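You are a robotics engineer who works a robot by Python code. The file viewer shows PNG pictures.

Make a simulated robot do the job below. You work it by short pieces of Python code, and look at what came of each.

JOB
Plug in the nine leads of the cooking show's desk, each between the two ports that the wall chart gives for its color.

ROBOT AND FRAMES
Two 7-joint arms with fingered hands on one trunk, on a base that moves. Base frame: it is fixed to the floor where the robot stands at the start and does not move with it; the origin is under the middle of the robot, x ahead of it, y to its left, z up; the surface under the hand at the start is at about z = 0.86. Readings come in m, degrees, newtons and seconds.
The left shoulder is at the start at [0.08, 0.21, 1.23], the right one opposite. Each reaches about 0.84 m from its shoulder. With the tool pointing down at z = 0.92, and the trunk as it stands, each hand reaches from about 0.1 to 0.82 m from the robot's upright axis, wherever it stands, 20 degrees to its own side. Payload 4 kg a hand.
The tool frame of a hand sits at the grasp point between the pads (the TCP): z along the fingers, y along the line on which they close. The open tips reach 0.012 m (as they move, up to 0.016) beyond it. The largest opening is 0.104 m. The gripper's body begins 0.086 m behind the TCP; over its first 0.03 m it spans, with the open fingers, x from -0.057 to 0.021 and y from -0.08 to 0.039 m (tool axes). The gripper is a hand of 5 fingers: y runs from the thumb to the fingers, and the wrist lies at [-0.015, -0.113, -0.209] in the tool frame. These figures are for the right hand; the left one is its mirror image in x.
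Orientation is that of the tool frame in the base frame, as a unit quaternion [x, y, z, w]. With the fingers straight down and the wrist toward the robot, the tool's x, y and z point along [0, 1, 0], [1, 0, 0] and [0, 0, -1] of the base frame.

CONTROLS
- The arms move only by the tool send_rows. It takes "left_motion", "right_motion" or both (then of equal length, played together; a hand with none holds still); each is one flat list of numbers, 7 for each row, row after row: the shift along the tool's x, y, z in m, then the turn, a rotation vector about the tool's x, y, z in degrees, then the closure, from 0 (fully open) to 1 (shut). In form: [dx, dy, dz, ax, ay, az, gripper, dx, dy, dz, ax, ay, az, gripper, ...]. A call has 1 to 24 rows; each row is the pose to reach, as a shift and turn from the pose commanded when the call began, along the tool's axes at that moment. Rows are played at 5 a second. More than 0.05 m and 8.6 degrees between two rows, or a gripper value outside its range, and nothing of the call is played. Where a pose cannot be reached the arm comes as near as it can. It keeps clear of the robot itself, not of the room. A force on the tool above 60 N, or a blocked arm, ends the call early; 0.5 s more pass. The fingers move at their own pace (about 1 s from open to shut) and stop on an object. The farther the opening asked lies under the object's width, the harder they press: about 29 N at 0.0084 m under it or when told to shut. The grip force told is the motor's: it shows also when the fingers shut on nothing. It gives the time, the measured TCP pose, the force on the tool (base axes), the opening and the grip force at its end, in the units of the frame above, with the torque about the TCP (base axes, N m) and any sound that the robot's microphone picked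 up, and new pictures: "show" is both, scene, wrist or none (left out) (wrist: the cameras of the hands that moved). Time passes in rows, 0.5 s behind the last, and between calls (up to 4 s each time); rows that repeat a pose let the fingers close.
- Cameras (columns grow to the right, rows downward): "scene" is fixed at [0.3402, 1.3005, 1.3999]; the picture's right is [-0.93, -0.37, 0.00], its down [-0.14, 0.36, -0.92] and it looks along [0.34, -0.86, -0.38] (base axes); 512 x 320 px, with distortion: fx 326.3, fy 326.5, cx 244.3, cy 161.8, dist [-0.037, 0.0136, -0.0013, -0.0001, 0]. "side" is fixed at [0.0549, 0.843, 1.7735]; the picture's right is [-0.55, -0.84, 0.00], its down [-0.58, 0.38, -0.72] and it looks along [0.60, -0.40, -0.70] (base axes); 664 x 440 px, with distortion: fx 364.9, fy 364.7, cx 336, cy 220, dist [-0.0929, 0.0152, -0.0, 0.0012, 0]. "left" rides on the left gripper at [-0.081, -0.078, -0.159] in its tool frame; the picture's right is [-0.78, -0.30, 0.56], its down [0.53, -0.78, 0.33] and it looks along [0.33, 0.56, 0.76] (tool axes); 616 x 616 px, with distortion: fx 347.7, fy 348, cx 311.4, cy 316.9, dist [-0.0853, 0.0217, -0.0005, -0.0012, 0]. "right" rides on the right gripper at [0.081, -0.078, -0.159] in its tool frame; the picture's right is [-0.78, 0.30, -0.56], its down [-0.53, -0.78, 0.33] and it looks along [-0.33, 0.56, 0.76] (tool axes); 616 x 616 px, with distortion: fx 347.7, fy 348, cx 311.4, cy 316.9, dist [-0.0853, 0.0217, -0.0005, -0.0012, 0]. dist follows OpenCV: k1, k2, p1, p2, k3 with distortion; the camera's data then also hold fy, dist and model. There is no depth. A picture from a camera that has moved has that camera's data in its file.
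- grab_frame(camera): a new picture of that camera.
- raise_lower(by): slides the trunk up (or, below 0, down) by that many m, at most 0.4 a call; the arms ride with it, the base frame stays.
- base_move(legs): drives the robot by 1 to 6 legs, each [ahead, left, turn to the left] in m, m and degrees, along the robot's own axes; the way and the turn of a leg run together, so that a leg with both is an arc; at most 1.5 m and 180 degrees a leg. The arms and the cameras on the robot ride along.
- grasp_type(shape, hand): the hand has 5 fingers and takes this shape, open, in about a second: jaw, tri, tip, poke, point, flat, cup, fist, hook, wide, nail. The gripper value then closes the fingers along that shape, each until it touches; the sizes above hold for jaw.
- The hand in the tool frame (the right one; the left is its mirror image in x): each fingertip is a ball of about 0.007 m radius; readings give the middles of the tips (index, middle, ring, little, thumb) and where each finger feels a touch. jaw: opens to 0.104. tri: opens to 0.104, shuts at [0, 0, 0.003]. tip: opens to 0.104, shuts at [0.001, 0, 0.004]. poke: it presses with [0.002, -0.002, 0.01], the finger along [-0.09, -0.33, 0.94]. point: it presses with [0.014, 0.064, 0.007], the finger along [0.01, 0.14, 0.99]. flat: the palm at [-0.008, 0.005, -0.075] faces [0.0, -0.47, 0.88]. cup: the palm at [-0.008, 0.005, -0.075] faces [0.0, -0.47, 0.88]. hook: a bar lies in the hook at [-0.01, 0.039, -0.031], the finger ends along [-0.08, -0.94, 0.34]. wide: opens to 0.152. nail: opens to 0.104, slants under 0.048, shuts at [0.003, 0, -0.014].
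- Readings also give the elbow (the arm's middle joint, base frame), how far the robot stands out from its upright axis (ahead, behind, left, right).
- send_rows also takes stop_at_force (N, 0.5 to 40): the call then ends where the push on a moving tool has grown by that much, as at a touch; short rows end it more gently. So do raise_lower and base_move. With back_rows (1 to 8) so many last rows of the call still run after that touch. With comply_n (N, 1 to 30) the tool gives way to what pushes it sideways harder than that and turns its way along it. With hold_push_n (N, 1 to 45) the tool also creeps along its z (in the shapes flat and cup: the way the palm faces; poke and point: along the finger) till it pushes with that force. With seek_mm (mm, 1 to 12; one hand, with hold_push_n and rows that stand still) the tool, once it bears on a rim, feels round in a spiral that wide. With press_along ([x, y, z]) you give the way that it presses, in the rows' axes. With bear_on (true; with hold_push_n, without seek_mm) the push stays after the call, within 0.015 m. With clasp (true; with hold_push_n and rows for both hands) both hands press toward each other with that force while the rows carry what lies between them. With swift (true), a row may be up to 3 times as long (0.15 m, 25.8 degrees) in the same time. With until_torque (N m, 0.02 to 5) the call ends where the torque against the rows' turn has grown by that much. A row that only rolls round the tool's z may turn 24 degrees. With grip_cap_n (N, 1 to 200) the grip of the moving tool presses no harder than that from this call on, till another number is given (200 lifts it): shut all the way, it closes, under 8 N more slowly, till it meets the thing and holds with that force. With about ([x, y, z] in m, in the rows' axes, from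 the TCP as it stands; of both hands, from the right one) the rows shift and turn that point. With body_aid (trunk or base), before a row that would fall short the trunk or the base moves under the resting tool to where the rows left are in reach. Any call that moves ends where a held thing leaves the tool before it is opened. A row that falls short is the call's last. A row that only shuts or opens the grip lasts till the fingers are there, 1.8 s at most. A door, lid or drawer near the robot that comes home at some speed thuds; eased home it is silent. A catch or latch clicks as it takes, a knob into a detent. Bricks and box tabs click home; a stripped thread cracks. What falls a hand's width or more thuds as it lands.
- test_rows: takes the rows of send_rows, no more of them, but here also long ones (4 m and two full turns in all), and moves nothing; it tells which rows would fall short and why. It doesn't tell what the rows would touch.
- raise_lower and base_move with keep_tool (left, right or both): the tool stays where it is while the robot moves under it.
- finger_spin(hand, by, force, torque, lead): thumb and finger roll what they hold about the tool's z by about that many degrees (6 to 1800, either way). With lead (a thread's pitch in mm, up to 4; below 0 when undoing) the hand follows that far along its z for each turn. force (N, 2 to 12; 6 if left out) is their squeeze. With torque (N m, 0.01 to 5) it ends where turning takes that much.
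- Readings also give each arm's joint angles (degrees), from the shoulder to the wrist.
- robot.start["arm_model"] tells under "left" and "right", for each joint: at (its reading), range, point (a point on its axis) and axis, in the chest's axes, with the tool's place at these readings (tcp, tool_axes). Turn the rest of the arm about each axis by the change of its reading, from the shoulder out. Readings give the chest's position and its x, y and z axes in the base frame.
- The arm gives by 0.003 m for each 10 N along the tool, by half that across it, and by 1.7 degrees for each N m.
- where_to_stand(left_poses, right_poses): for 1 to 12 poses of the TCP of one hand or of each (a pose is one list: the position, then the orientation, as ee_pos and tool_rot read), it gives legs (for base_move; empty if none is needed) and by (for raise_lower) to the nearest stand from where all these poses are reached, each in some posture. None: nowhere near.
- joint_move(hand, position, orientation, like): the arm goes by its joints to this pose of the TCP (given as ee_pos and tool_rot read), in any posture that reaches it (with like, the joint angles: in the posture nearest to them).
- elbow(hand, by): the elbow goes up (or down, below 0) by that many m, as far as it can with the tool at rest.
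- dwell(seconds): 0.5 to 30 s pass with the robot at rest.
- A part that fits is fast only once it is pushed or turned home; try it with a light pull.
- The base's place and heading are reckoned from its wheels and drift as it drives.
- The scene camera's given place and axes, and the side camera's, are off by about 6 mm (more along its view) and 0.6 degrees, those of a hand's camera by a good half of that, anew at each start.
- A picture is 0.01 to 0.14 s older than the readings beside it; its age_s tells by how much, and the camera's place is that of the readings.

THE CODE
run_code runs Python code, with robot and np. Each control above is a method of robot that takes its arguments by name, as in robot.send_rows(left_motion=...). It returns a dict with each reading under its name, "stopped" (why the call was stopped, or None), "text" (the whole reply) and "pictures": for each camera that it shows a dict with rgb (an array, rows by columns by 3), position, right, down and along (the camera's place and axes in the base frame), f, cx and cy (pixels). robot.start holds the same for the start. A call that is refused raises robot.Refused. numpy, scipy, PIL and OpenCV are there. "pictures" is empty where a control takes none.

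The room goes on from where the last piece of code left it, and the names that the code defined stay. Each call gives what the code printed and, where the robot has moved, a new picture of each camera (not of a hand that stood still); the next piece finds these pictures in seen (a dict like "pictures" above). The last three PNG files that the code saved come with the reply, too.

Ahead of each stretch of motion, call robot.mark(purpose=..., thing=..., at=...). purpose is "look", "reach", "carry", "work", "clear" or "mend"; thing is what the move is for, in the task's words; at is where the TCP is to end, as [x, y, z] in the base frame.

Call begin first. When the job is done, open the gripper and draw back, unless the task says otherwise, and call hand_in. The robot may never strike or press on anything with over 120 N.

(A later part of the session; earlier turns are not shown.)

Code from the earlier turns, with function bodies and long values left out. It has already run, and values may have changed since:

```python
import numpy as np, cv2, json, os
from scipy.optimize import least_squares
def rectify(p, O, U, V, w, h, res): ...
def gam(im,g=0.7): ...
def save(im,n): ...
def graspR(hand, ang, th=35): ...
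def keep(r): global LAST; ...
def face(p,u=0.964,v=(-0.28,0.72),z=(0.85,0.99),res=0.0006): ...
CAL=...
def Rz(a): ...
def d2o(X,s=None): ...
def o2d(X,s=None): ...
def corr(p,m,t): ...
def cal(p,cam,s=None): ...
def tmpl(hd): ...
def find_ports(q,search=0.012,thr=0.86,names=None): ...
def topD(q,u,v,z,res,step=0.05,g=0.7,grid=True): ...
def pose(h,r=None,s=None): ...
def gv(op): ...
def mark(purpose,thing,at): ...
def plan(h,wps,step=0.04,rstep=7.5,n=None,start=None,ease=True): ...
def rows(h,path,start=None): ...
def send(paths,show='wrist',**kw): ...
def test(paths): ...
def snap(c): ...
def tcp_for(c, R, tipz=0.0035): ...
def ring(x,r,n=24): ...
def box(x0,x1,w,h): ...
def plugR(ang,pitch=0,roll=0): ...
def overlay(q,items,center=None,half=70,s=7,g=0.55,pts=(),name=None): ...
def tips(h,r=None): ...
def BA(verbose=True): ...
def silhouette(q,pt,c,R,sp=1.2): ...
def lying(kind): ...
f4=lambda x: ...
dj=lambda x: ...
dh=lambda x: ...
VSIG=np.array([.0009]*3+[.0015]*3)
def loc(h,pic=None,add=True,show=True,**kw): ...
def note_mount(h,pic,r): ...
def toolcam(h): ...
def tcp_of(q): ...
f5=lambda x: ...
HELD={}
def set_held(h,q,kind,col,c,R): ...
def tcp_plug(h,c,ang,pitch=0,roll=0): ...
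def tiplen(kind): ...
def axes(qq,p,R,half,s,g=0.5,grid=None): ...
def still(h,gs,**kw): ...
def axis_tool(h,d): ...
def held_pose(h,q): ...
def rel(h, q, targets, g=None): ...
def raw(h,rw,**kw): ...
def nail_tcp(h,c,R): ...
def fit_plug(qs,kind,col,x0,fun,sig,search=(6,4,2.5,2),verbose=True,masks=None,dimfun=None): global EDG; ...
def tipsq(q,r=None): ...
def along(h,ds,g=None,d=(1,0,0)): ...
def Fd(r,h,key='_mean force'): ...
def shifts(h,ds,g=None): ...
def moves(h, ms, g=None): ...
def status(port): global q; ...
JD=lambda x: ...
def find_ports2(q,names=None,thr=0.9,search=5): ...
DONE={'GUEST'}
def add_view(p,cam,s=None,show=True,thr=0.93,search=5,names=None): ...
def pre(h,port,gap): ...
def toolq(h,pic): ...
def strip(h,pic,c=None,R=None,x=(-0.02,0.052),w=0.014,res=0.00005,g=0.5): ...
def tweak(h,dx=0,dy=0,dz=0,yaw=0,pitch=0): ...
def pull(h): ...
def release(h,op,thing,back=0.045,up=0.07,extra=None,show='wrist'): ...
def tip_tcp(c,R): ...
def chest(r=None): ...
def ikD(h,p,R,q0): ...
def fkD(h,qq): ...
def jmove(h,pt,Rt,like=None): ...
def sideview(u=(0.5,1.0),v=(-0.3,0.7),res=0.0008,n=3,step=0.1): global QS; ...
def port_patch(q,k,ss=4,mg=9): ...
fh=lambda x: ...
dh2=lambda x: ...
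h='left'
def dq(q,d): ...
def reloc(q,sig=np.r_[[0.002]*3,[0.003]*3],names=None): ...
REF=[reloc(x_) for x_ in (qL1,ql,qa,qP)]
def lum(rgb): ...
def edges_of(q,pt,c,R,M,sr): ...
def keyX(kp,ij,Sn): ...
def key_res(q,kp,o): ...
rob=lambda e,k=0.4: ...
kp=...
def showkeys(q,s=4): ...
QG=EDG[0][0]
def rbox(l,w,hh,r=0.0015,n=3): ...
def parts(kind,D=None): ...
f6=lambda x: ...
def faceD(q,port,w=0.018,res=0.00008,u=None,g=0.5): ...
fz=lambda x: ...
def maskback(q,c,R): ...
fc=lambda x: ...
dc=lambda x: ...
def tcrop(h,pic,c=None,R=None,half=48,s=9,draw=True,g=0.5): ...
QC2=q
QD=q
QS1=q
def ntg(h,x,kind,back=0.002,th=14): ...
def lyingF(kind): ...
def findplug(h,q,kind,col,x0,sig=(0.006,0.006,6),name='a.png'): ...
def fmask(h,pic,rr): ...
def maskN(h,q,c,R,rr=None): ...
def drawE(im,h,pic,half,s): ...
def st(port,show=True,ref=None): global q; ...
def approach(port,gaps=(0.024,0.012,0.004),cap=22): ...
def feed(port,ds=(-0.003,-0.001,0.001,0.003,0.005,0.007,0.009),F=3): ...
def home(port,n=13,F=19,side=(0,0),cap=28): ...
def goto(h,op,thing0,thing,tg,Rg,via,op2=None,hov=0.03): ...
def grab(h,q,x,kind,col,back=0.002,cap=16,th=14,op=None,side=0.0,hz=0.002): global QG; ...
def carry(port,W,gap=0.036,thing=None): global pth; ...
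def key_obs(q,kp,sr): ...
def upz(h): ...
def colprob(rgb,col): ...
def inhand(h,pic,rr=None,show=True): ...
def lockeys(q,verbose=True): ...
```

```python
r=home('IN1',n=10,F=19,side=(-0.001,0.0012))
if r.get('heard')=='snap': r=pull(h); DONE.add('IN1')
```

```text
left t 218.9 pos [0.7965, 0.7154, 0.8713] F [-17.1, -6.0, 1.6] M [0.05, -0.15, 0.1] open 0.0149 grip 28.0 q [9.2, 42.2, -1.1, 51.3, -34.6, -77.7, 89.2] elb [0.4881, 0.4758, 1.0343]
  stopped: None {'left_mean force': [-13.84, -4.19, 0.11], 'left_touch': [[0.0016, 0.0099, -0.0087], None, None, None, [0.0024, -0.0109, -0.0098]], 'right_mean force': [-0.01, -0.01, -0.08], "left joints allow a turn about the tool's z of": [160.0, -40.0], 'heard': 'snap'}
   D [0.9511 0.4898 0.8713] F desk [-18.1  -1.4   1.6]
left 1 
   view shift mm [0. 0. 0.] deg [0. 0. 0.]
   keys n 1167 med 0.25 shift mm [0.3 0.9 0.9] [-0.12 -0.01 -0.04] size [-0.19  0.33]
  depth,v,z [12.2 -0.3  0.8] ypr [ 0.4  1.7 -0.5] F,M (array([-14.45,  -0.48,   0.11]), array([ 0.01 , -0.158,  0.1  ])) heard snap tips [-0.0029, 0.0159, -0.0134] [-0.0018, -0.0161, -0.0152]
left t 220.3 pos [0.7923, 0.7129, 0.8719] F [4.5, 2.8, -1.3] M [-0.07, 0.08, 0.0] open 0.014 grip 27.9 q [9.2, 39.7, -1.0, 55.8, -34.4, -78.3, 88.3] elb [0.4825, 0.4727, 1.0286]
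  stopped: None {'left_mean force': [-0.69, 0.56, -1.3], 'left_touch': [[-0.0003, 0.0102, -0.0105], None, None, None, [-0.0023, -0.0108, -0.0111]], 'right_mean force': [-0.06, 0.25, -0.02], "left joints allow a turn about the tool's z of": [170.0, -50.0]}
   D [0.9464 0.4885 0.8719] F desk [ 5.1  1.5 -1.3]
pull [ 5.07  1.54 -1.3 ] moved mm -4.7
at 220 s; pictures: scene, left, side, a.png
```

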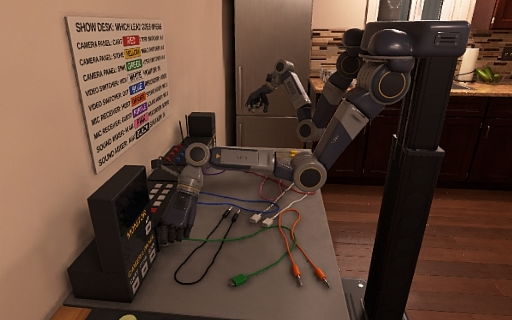

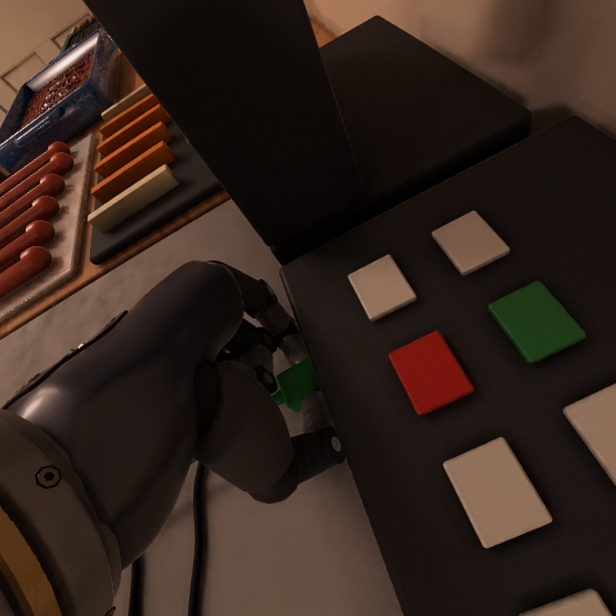

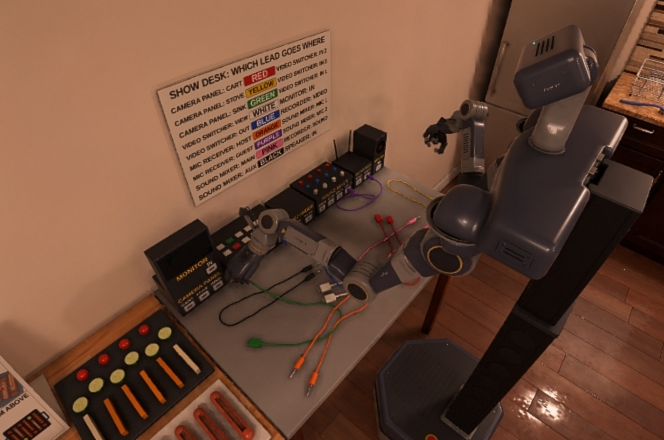

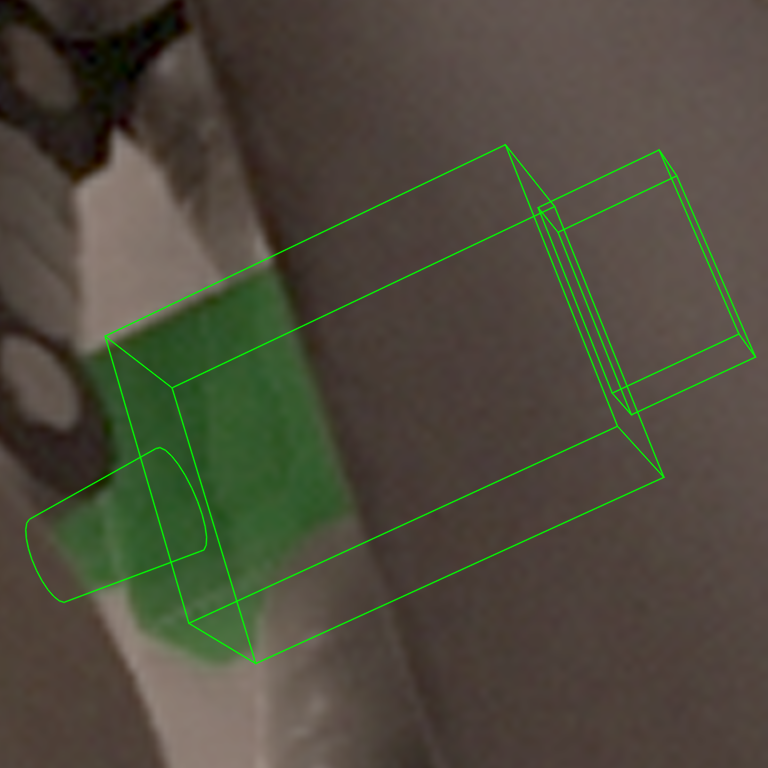

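```python
im=sideview(u=(0.66,0.82),v=(0.5,0.68),res=0.0003,step=0.02); save(im,'b.png')
x0=fit_plug(QS,'r','green',[0.742,0.594,45],lyingF('h'),[0.01,0.01,10],search=(4,3,2))
tg,Rg=ntg(h,x0,'h'); p,R=pose(h)
q=goto(h,0.032,'green lead, first plug','green lead, second plug',tg,Rg,[(p+[-0.06,0.015,0.055],graspR(h,6,14))])
x=findplug(h,q,'h','green',x0)
```

```text
green fit [ 0.7471  0.6007 40.8379] n 28 inl 28 med px 0.19
left t 223.2 pos [0.7822, 0.712, 0.8963] F [0.1, -0.3, -0.7] M [-0.01, 0.04, 0.01] open 0.0327 grip 0.1 q [9.3, 38.8, -0.7, 61.7, -34.0, -82.4, 85.0] elb [0.4789, 0.4709, 1.0219]
  stopped: None {"left joints allow a turn about the tool's z of": [180.0, -60.0]}
   D [0.9364 0.4902 0.8963] err mm [-2.   1.7  0.4] deg [0. 0. 0.] rows 4
left t 225.9 pos [0.5705, 0.7668, 0.8828] F [0.1, -0.1, -0.7] M [0.0, 0.0, -0.02] open 0.0327 grip 0.1 q [17.7, 25.1, 9.6, 79.7, -43.8, -98.9, 100.4] elb [0.4129, 0.4582, 0.9911]
  stopped: None {"left joints allow a turn about the tool's z of": [290.0, -100.0]}
   D [0.746  0.5978 0.8828] err mm [ 0.4 -3.6  0.8] deg [-0.2  0.2  0.1] rows 8
left 1 
   view shift mm [0. 0. 0.] deg [0. 0. 0.]
green fit [ 0.7457  0.5995 37.6714] n 75 inl 58 med px 0.41
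crop origin 258 322 scale 6
at 226 s; pictures: scene, left, side, b.png, a.png
```

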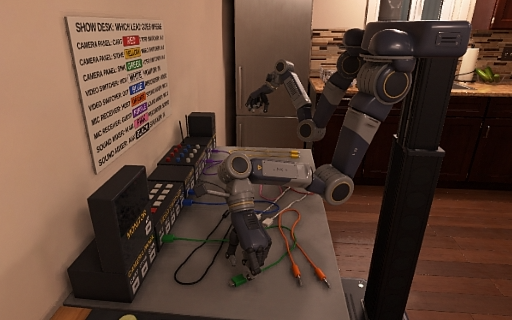

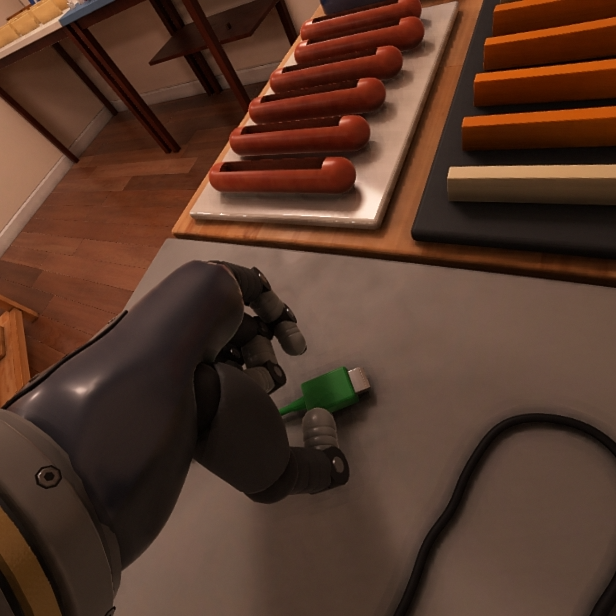

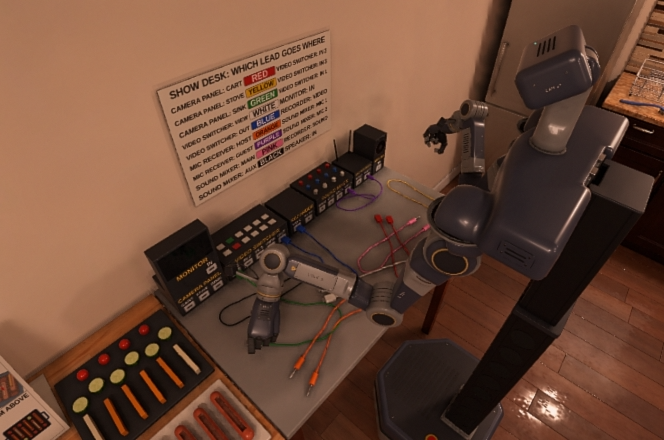

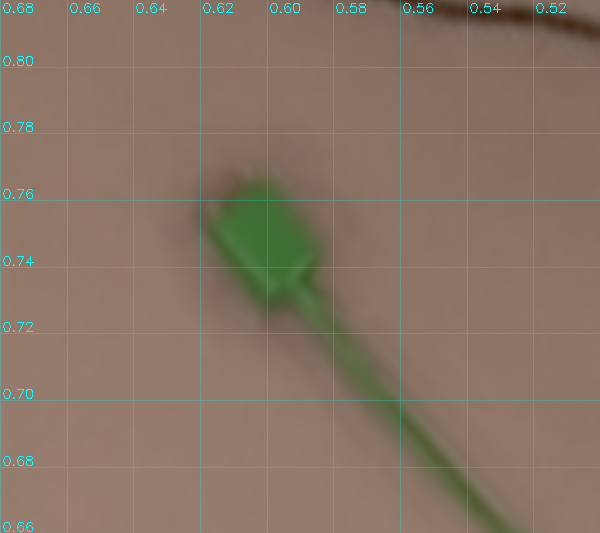

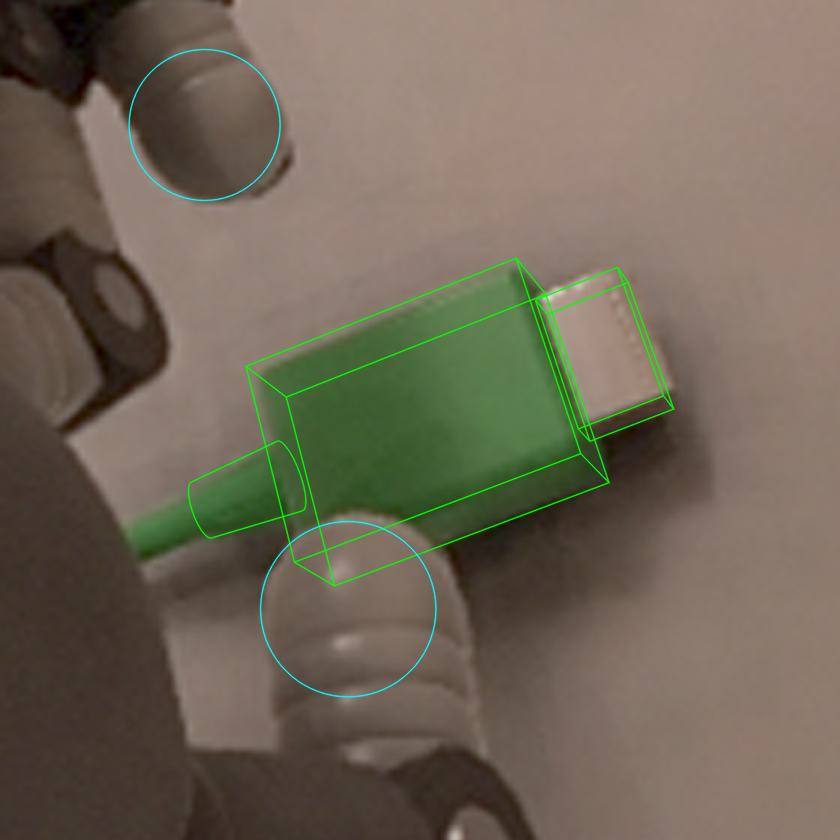

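```python
x[2]=38.6
q=grab(h,q,x,'h','green'); print(upz(h))
```

```text
left t 227.0 pos [0.5685, 0.7717, 0.8536] F [1.0, -0.5, -0.6] M [-0.01, 0.01, 0.01] open 0.0327 grip 0.0 q [18.1, 22.6, 9.7, 77.1, -43.0, -93.1, 102.4] elb [0.3997, 0.4548, 0.9851]
  stopped: None {"left joints allow a turn about the tool's z of": [280.0, -100.0]}
   D [0.7453 0.603  0.8536] F desk [ 0.8 -0.7 -0.6]
left t 228.5 pos [0.5686, 0.7695, 0.8526] F [0.5, -0.2, 3.0] M [-0.02, -0.01, 0.0] open 0.0167 grip 16.4 q [18.0, 22.4, 9.7, 77.1, -42.9, -93.0, 102.5] elb [0.404, 0.4512, 0.9844]
  stopped: None {'left_mean force': [0.42, -0.32, 2.79], 'left_touch': [[-0.0006, 0.0101, -0.0106], None, None, None, [-0.0008, -0.0141, -0.0119]], 'right_mean force': [-0.04, 0.07, -0.2], "left joints allow a turn about the tool's z of": [270.0, -100.0]}
   D [0.7449 0.6009 0.8526] tips [-0.0028, 0.0141, -0.0144] [-0.0028, -0.018, -0.0149]
left 1 
   view shift mm [0. 0. 0.] deg [0. 0. 0.]
green fit [ 0.7463  0.5996 38.2172] n 61 inl 50 med px 0.16
in hand: centre [ -3.7  -1.4 -11.4] skew yaw,pitch(-up),roll [-0.6  0.5 -0.1]
0.011933766871042407
at 228 s; pictures: scene, left, side, a.png
```

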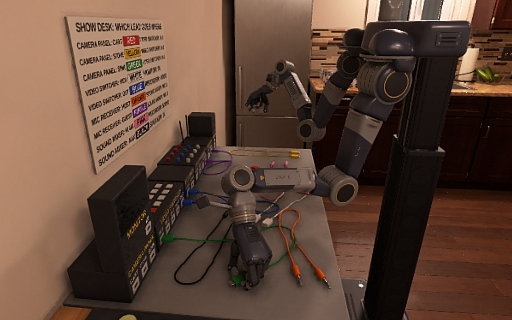

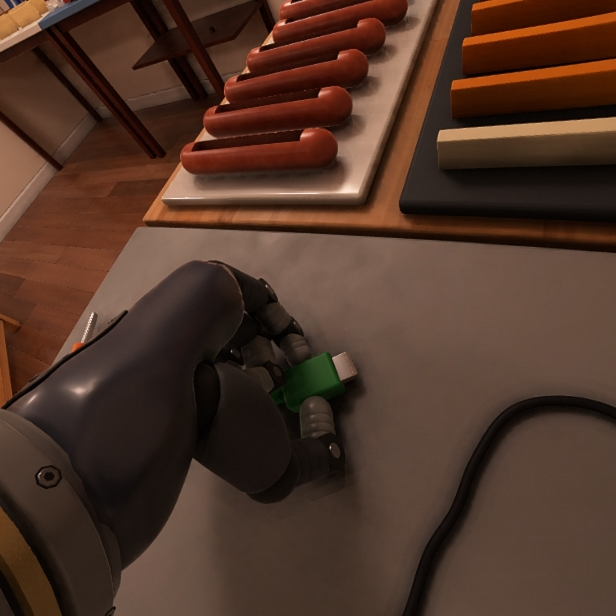

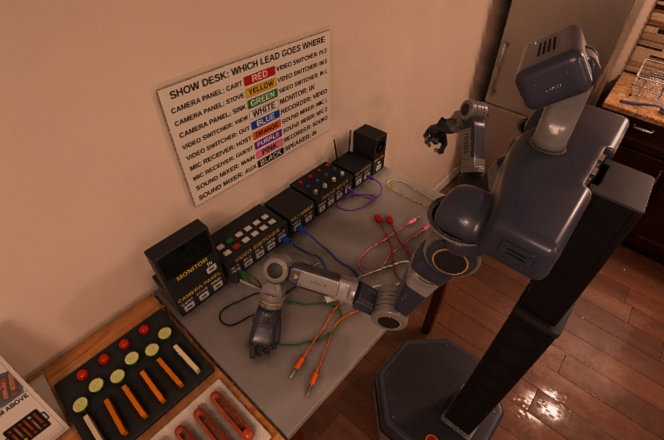

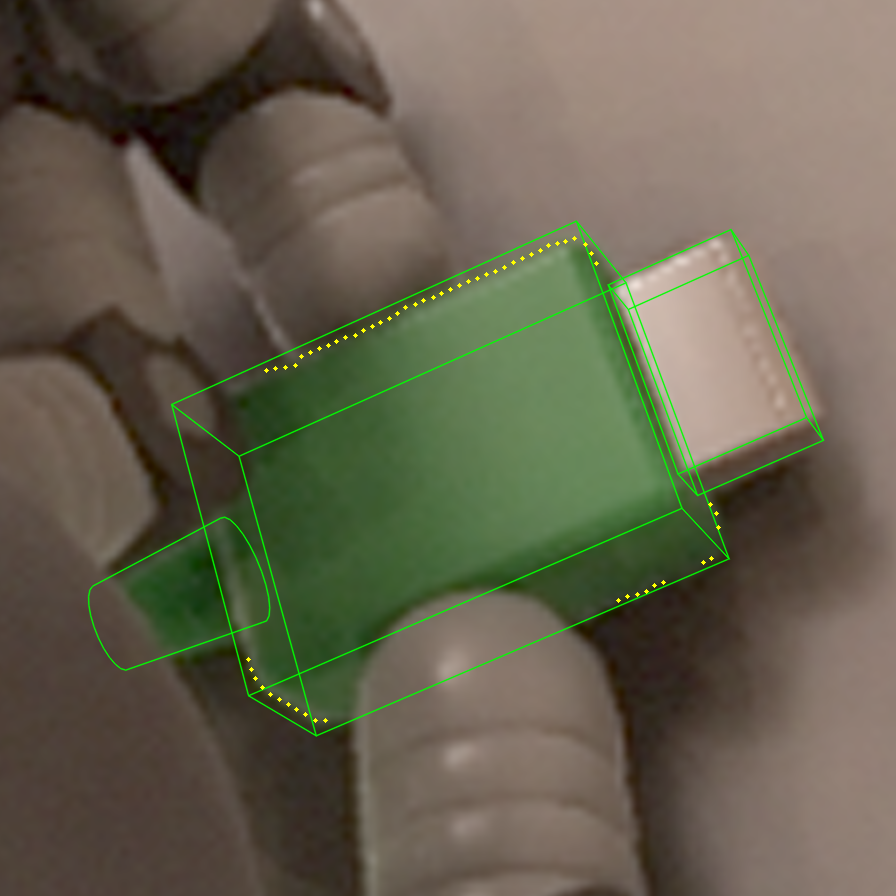

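```python
qq=REF[0]; res=0.0005
im=gam(rectify(qq,[0.9645,0.72,1.16],[0,-1,0],[0,0,-1],600,640,res),0.5).copy()
for v_ in np.arange(0.44,0.72,0.02):
    i=int(round((0.72-v_)/res)); cv2.line(im,(i,0),(i,640),(0,255,0),1); cv2.putText(im,'%.2f'%v_,(i+1,12),0,0.4,(0,255,0),1)
save(im,'c.png')
c,Rp=held_pose(h,q)
r=carry('SINK',[(c+[0.002,0.002,0.018],38),([0.82,0.59,0.905],16)],gap=0.05)
save(im,'c.png')
```

```text
left t 230.4 pos [0.7175, 0.7682, 0.8696] F [-0.7, -0.4, -0.5] M [-0.01, -0.01, 0.02] open 0.0152 grip 7.3 q [16.6, 31.8, 3.9, 67.3, -33.4, -75.0, 77.3] elb [0.4375, 0.4733, 1.0014]
  stopped: None {'left_touch': [[-0.001, 0.01, -0.0107], None, None, None, [-0.0004, -0.0113, -0.0125]], "left joints allow a turn about the tool's z of": [170.0, -80.0]}
   D [0.8884 0.5612 0.8696] err mm [-1.2  0.8 -1.2] deg [ 0.   0.4 -0.3] rows 7
left 1 CART(-0.8,1.5|0.97) STOVE(-0.8,2.3|0.96) SINK(-1.6,1.5|0.96) MON(-1.7,2.6|0.94)
   view shift mm [ 0.5 -0.1  0.6] deg [ 0.1   0.06 -0.09]
  depth,v,z [-49.7   0.9  -1.2] ypr [-0.4  0.3  0. ] F,M (array([-0.78, -0.21, -0.5 ]), array([-0.012, -0.007,  0.02 ])) heard None tips [-0.0018, 0.015, -0.0136] [-0.0031, -0.0168, -0.0149]
at 230 s; pictures: scene, left, side, a.png, b.png, c.png
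```

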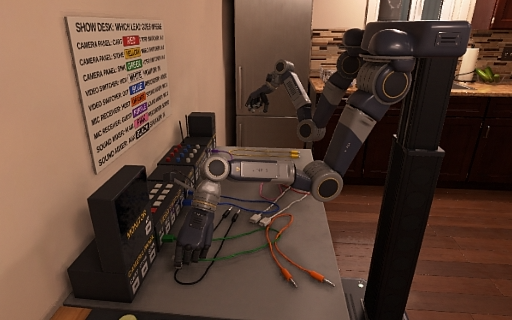

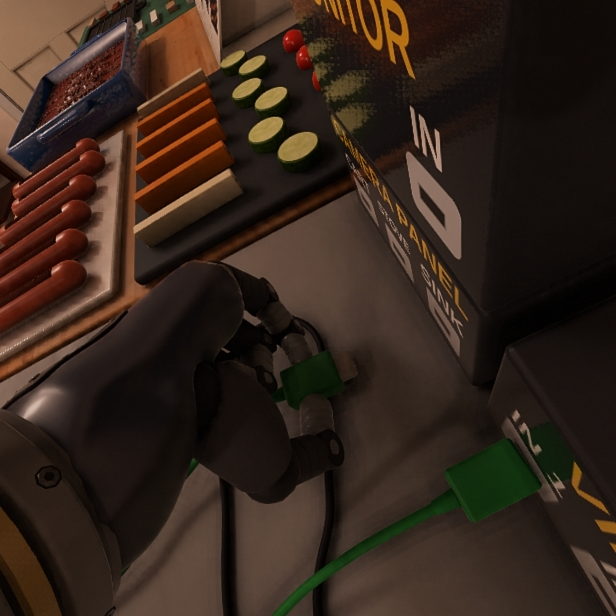

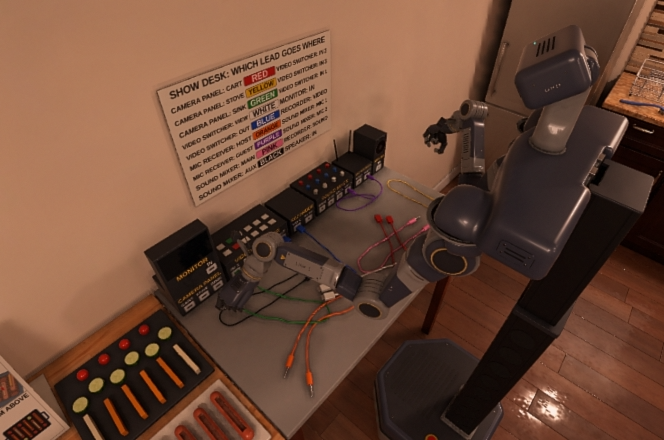

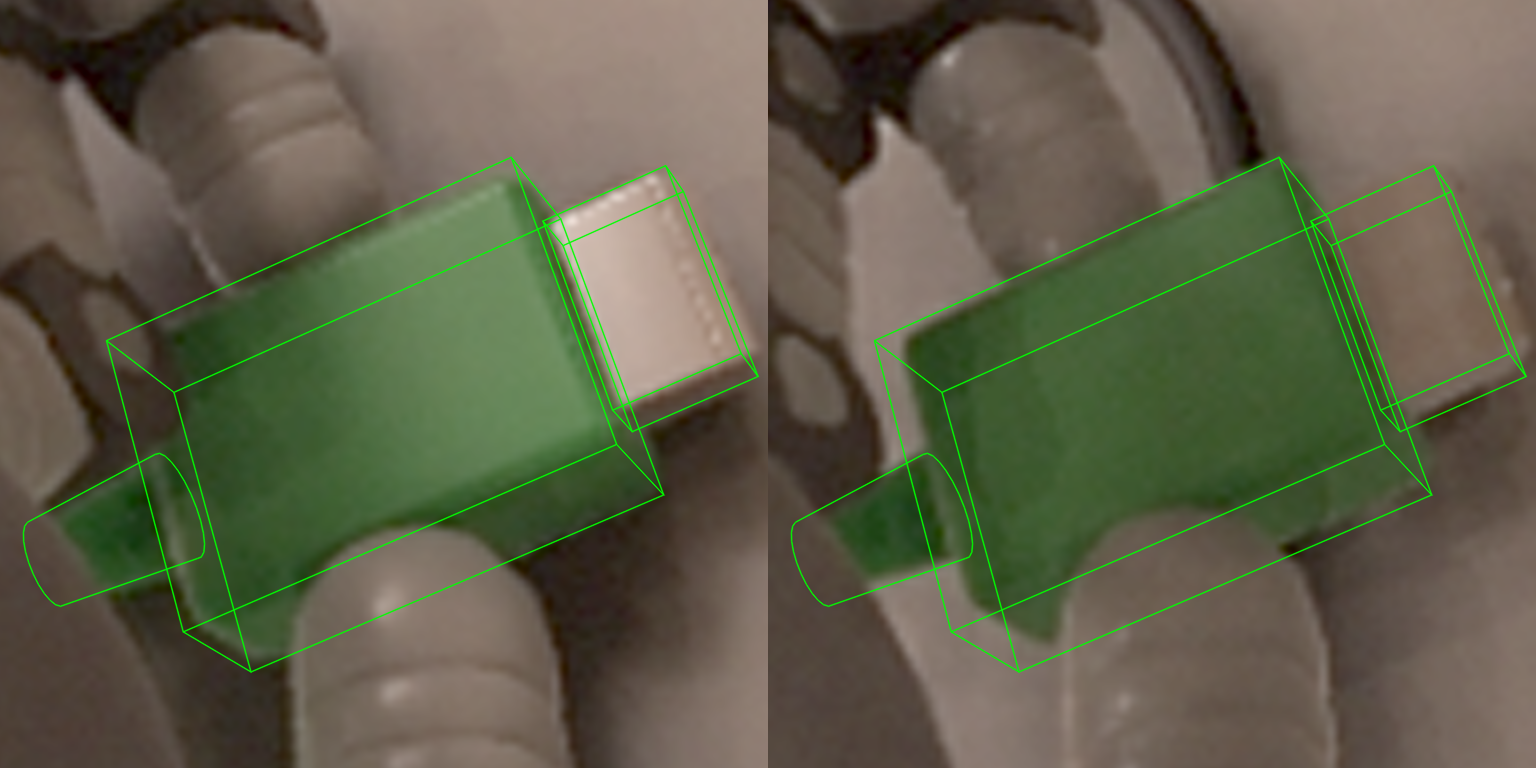

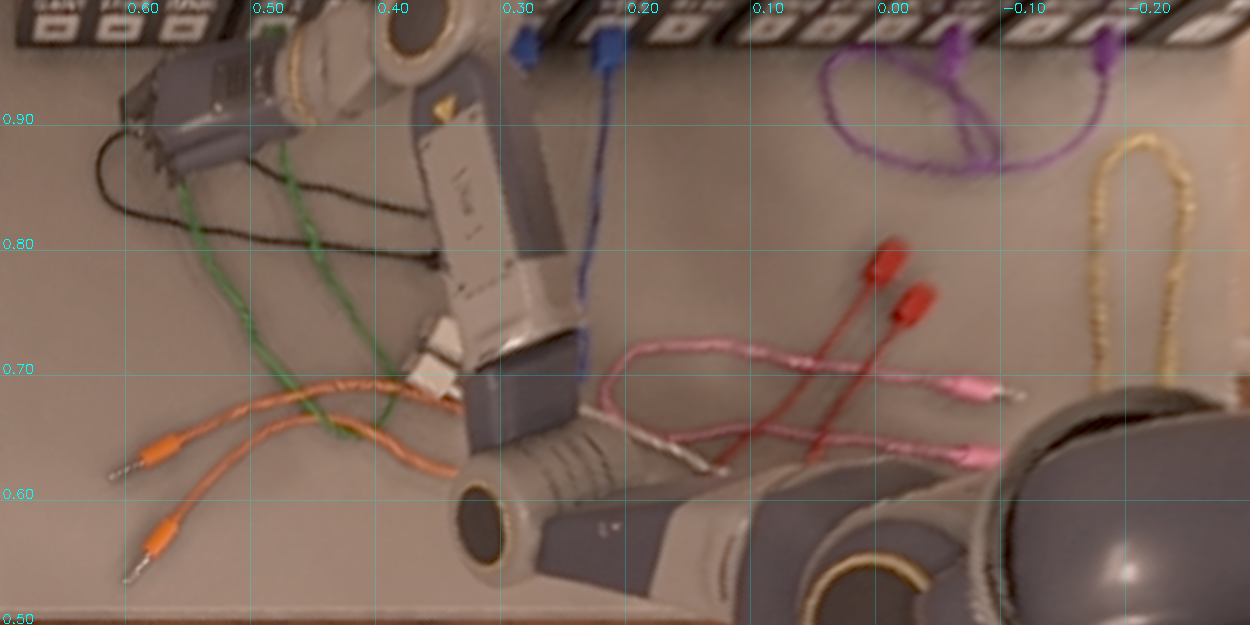

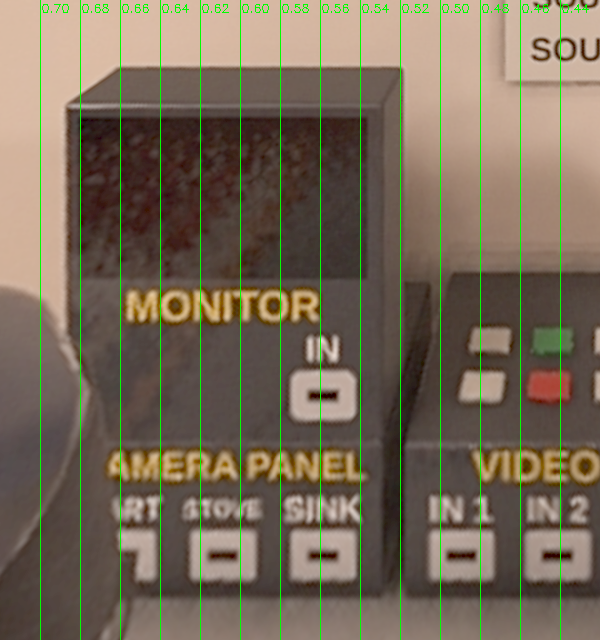

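```python
tweak(h,dz=0.0116-upz(h))
xa,ia=inhand(h,QG); xb,ib=inhand(h,q); save(np.hstack([ia,ib]),'c.png')
tweak(h,dx=xb[0],dy=xb[1],yaw=xb[3],pitch=0.5*(xb[4]-xa[4])); save(tcrop(h,q,half=48,s=8),'b.png'); print(HELD[h]['c'])
```

```text
in hand d mm [-0.1  0.2  0. ] yaw,pitch [ 0.3 -0.4] tip [-0.1  0.3 -0.2] n 58
  in hand d mm [0.6 0.3 0. ] yaw,pitch [ 1.9 -0.4] tip [ 0.6  1.1 -0.2] n 79
[-0.0043 -0.0011 -0.0109]
at 230 s; pictures: c.png, b.png
```

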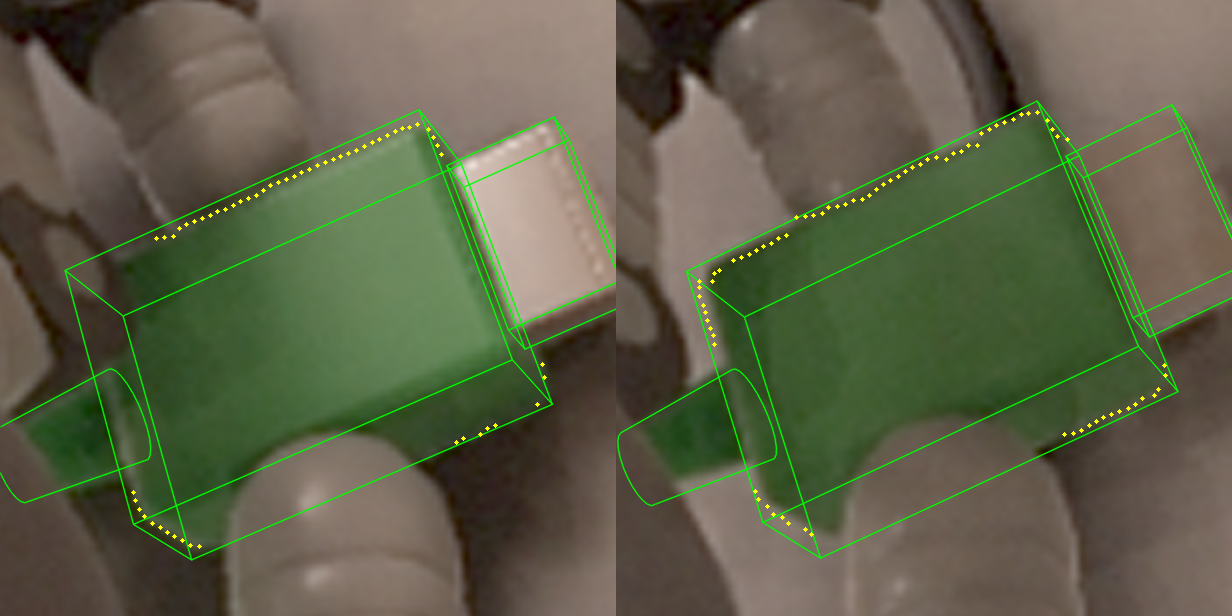

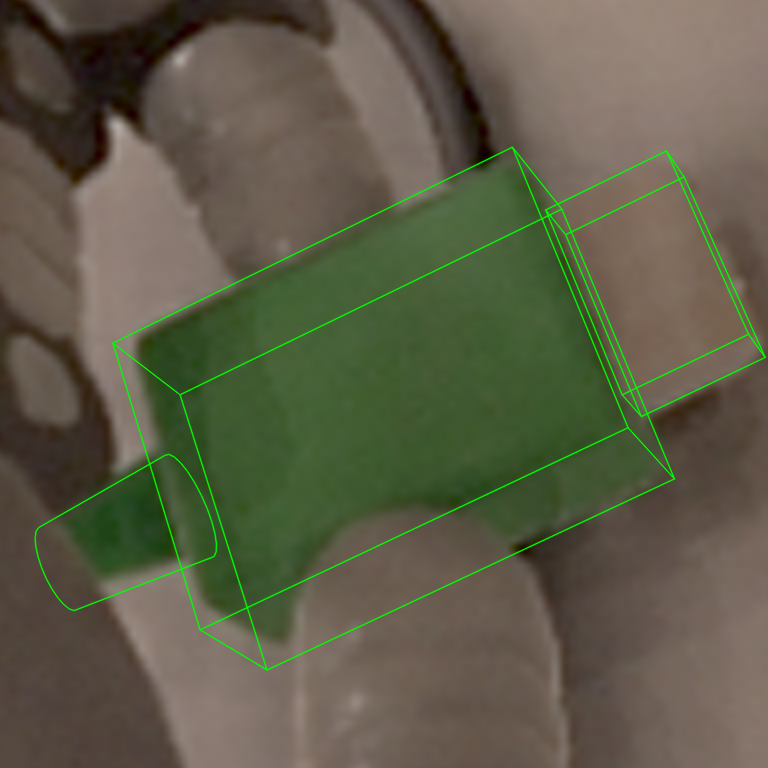

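```python
tweak(h,dy=0.0004,yaw=-1.1)
approach('SINK',gaps=(0.036,0.022,0.011,0.004))
```

```text
left t 231.7 pos [0.7637, 0.7781, 0.8709] F [0.7, 0.0, 0.3] M [0.03, 0.03, 0.01] open 0.0148 grip 9.9 q [15.6, 39.8, 3.4, 55.1, -34.6, -71.5, 81.4] elb [0.4721, 0.489, 1.0267]
  stopped: None {'left_touch': [[-0.0011, 0.01, -0.0098], None, None, None, [-0.0013, -0.0108, -0.011]], "left joints allow a turn about the tool's z of": [150.0, -50.0]}
   D [0.9356 0.5588 0.8709] F desk [ 0.7 -0.2  0.3]
left 1 
   view shift mm [0. 0. 0.] deg [0. 0. 0.]
   keys n 279 med 0.08 shift mm [0.4 0.9 0.2] [ 0.01 -0.01 -0.02] size [-0.23  0.06]
  depth,v,z [-4.   0.7  0.5] ypr [-0.  -0.4 -0.1] F,M (array([ 0.68, -0.18,  0.3 ]), array([0.037, 0.021, 0.01 ])) heard None tips [-0.0018, 0.015, -0.0136] [-0.0031, -0.0168, -0.0149]
at 232 s; pictures: scene, left, side, a.png
```

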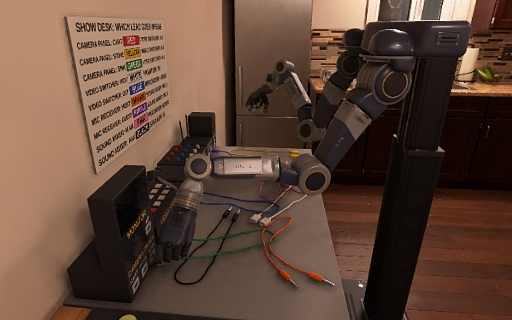

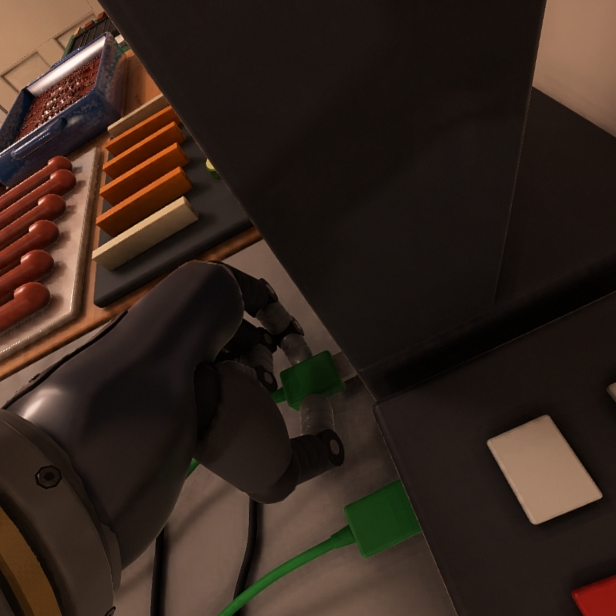

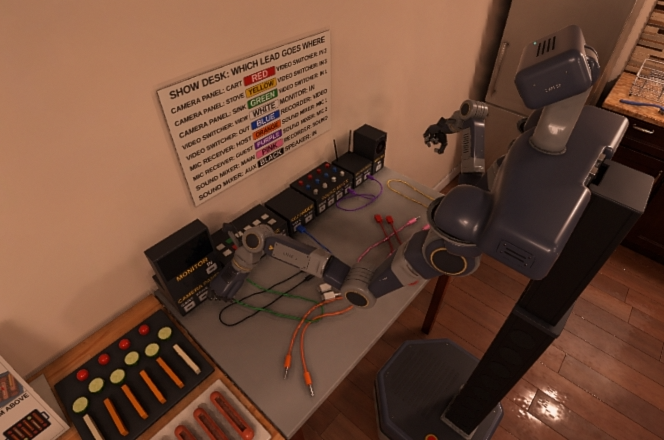

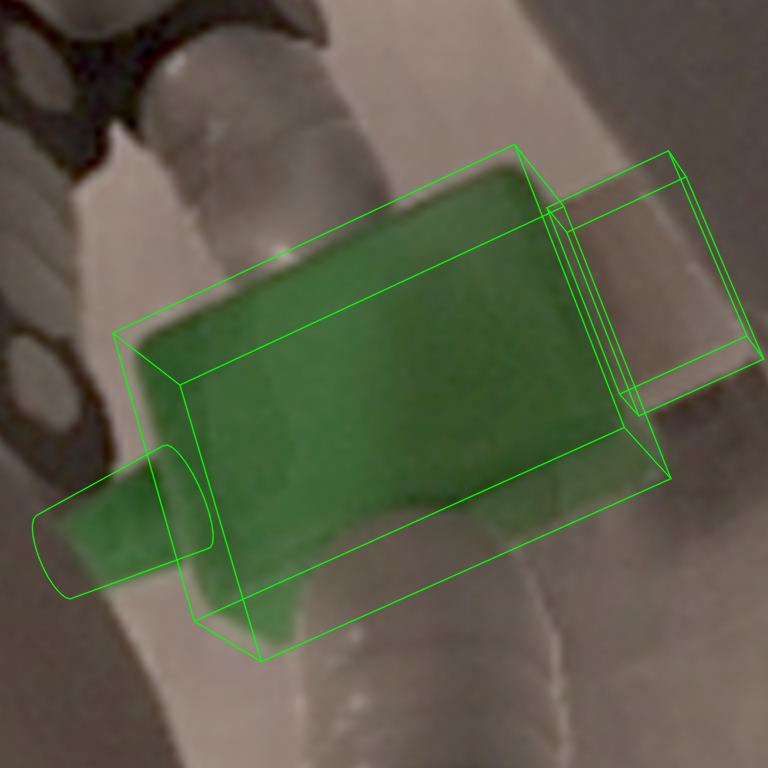

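```python
r=feed('SINK')
c,Rp=held_pose(h,q); dep=(c-pre(h,'SINK',0))[0]
if dep>0.0008:
    r=home('SINK',n=13,F=19,side=(-0.0008,0.0008))
    if r.get('heard')=='snap': r=pull(h); DONE.add('SINK')
```

```text
tip error [-4.   0.7  0.7]
left t 233.3 pos [0.7663, 0.7808, 0.8701] F [-1.4, 1.7, -0.4] M [-0.02, -0.05, 0.04] open 0.014 grip 15.1 q [15.5, 41.0, 3.3, 52.8, -35.0, -71.0, 82.1] elb [0.4786, 0.4947, 1.029]
  stopped: stopped in row 5 (left hand): the force on the tool changed by as much as was asked; the commanded pose now lies on the row's line, as far along as the tool got {'left_touch': [[-0.0041, 0.0104, -0.0101], None, None, None, [-0.0019, -0.0113, -0.0126]], "left joints allow a turn about the tool's z of": [150.0, -40.0], 'stopped in row 5 (left hand)': "the force on the tool changed by as much as was asked; the commanded pose now lies on the row's line, as far along as the tool got"}
   D [0.9388 0.5608 0.8701] F desk [-0.9  2.  -0.4]
left 1 
   view shift mm [0. 0. 0.] deg [0. 0. 0.]
   keys n 286 med 0.07 shift mm [0.1 0.8 0.3] [ 0.01 -0.01 -0.01] size [-0.37 -0.02]
  depth,v,z [ 1.   1.7 -1.4] ypr [ 0.3 -0.3 -0. ] F,M (array([-0.91,  2.  , -0.4 ]), array([-0.032, -0.043,  0.04 ])) heard None tips [-0.0054, 0.0141, -0.0123] [-0.0032, -0.0152, -0.0156]
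left t 236.2 pos [0.7767, 0.7822, 0.8693] F [-16.1, -3.4, -1.0] M [-0.05, -0.19, -0.04] open 0.0138 grip 27.7 q [15.2, 44.3, 3.2, 47.3, -35.6, -70.1, 83.9] elb [0.4868, 0.4952, 1.0422]
  stopped: None {'left_mean force': [-13.48, -3.49, -0.72], 'left_touch': [[-0.0038, 0.0108, -0.0125], None, None, None, [-0.0003, -0.0102, -0.012]], 'right_mean force': [-0.23, -0.06, -0.01], "left joints allow a turn about the tool's z of": [140.0, -30.0]}
   D [0.9492 0.5594 0.8693] F desk [-16.4   0.9  -1. ]
left 1 
   view shift mm [0. 0. 0.] deg [0. 0. 0.]
   keys n 284 med 0.09 shift mm [-0.1 -0.5  0.3] [-0.01 -0.   -0.01] size [-0.38  0.07]
  depth,v,z [11.6  1.  -2.3] ypr [ 0.5  0.2 -0.4] F,M (array([-13.92,   0.11,  -0.72]), array([-0.097, -0.171, -0.04 ])) heard None tips [-0.004, 0.014, -0.0132] [0.001, -0.0153, -0.0163]
at 236 s; pictures: scene, left, side, a.png
```

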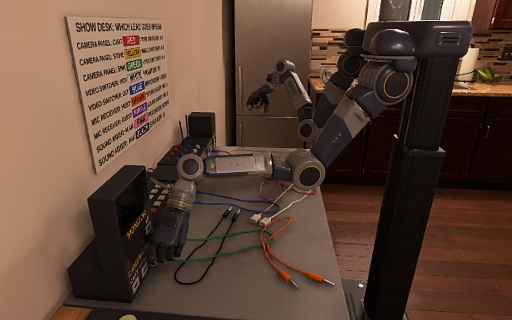

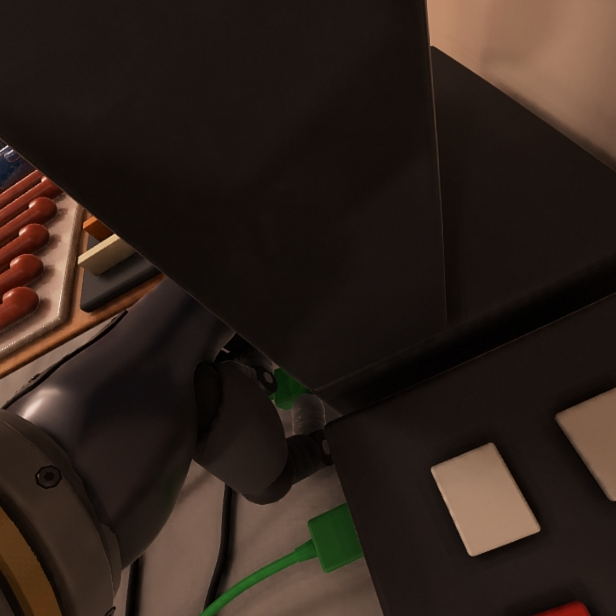

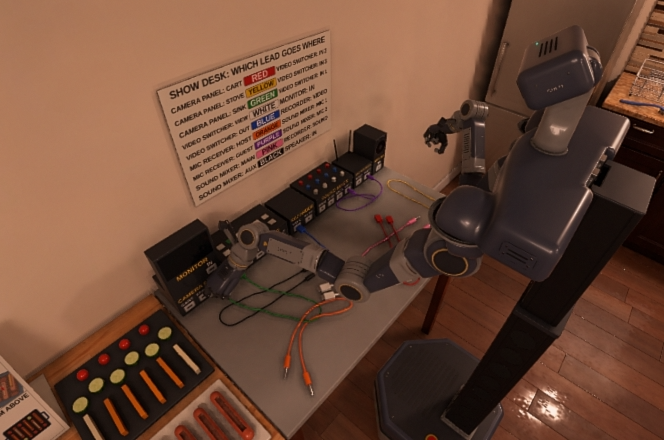

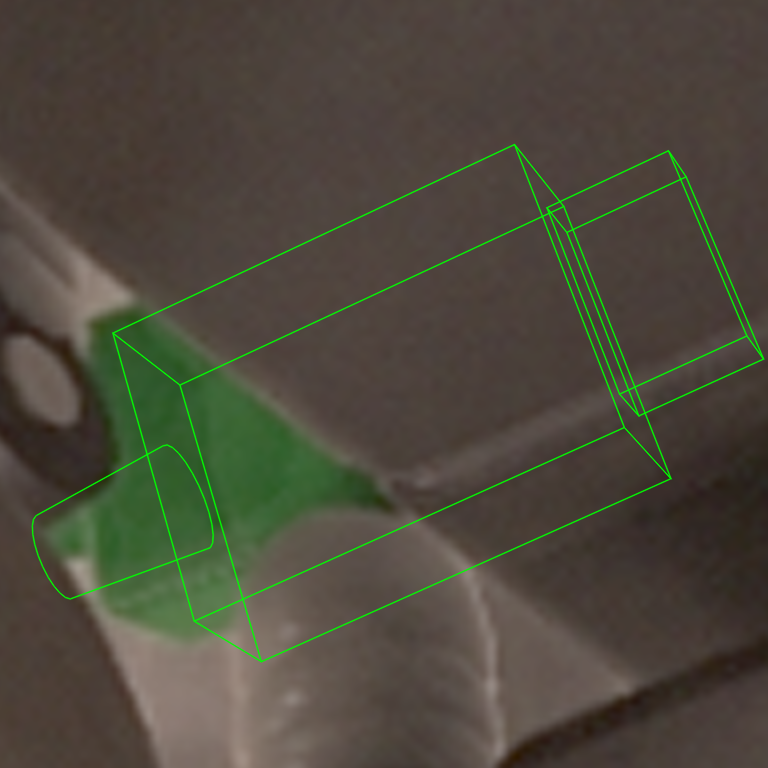

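```python
ms=[([0,-0.001,0.001],[0,0,0.8]),([0,-0.002,0.0018],[0,0,1.5])]+[([0,-0.002,0.0018],[0,0,1.5])]*6
r=raw(h,moves(h,ms),hold_push_n=19,press_along=axis_tool(h,[1,0,0]),grip_cap_n=28); st('SINK')
if r.get('heard')=='snap': r=pull(h); DONE.add('SINK')
```

```text
left t 238.0 pos [0.7797, 0.7827, 0.87] F [-18.2, -3.6, -1.9] M [0.04, -0.23, 0.14] open 0.0139 grip 27.5 q [14.7, 45.6, 3.3, 45.4, -36.3, -71.1, 86.2] elb [0.4959, 0.4996, 1.0464]
  stopped: None {'left_mean force': [-17.45, -3.93, -1.3], 'left_touch': [[-0.0041, 0.0116, -0.0119], None, None, None, [0.0007, -0.0101, -0.0143]], 'right_mean force': [-0.04, -0.02, 0.08], "left joints allow a turn about the tool's z of": [140.0, -30.0], 'heard': 'snap'}
   D [0.9522 0.5591 0.87  ] F desk [-18.5   1.2  -1.9]
left 1 
   view shift mm [0. 0. 0.] deg [0. 0. 0.]
   keys n 446 med 0.11 shift mm [-0.2  0.3  2.4] [-0.   -0.01 -0.02] size [-0.2   0.23]
  depth,v,z [13.9 -0.4 -0.4] ypr [ 2.4  0.3 -0.6] F,M (array([-17.87,   0.71,  -1.3 ]), array([-0.021, -0.233,  0.14 ])) heard snap tips [-0.004, 0.014, -0.0132] [0.0001, -0.0148, -0.0162]
left t 239.7 pos [0.7777, 0.7792, 0.8697] F [4.4, 3.3, -4.3] M [-0.12, 0.12, 0.05] open 0.013 grip 27.7 q [14.7, 43.3, 3.4, 49.7, -35.7, -71.8, 84.4] elb [0.4865, 0.4919, 1.04]
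  stopped: None {'left_mean force': [0.29, 3.12, -4.32], 'left_touch': [[-0.004, 0.0115, -0.0113], None, None, None, [-0.0022, -0.0099, -0.014]], 'right_mean force': [0.03, 0.12, 0.01], "left joints allow a turn about the tool's z of": [150.0, -40.0]}
   D [0.9494 0.5563 0.8697] F desk [ 5.1  2.1 -4.3]
pull [ 5.1   2.05 -4.3 ] moved mm -2.8
at 240 s; pictures: scene, left, side, a.png
```

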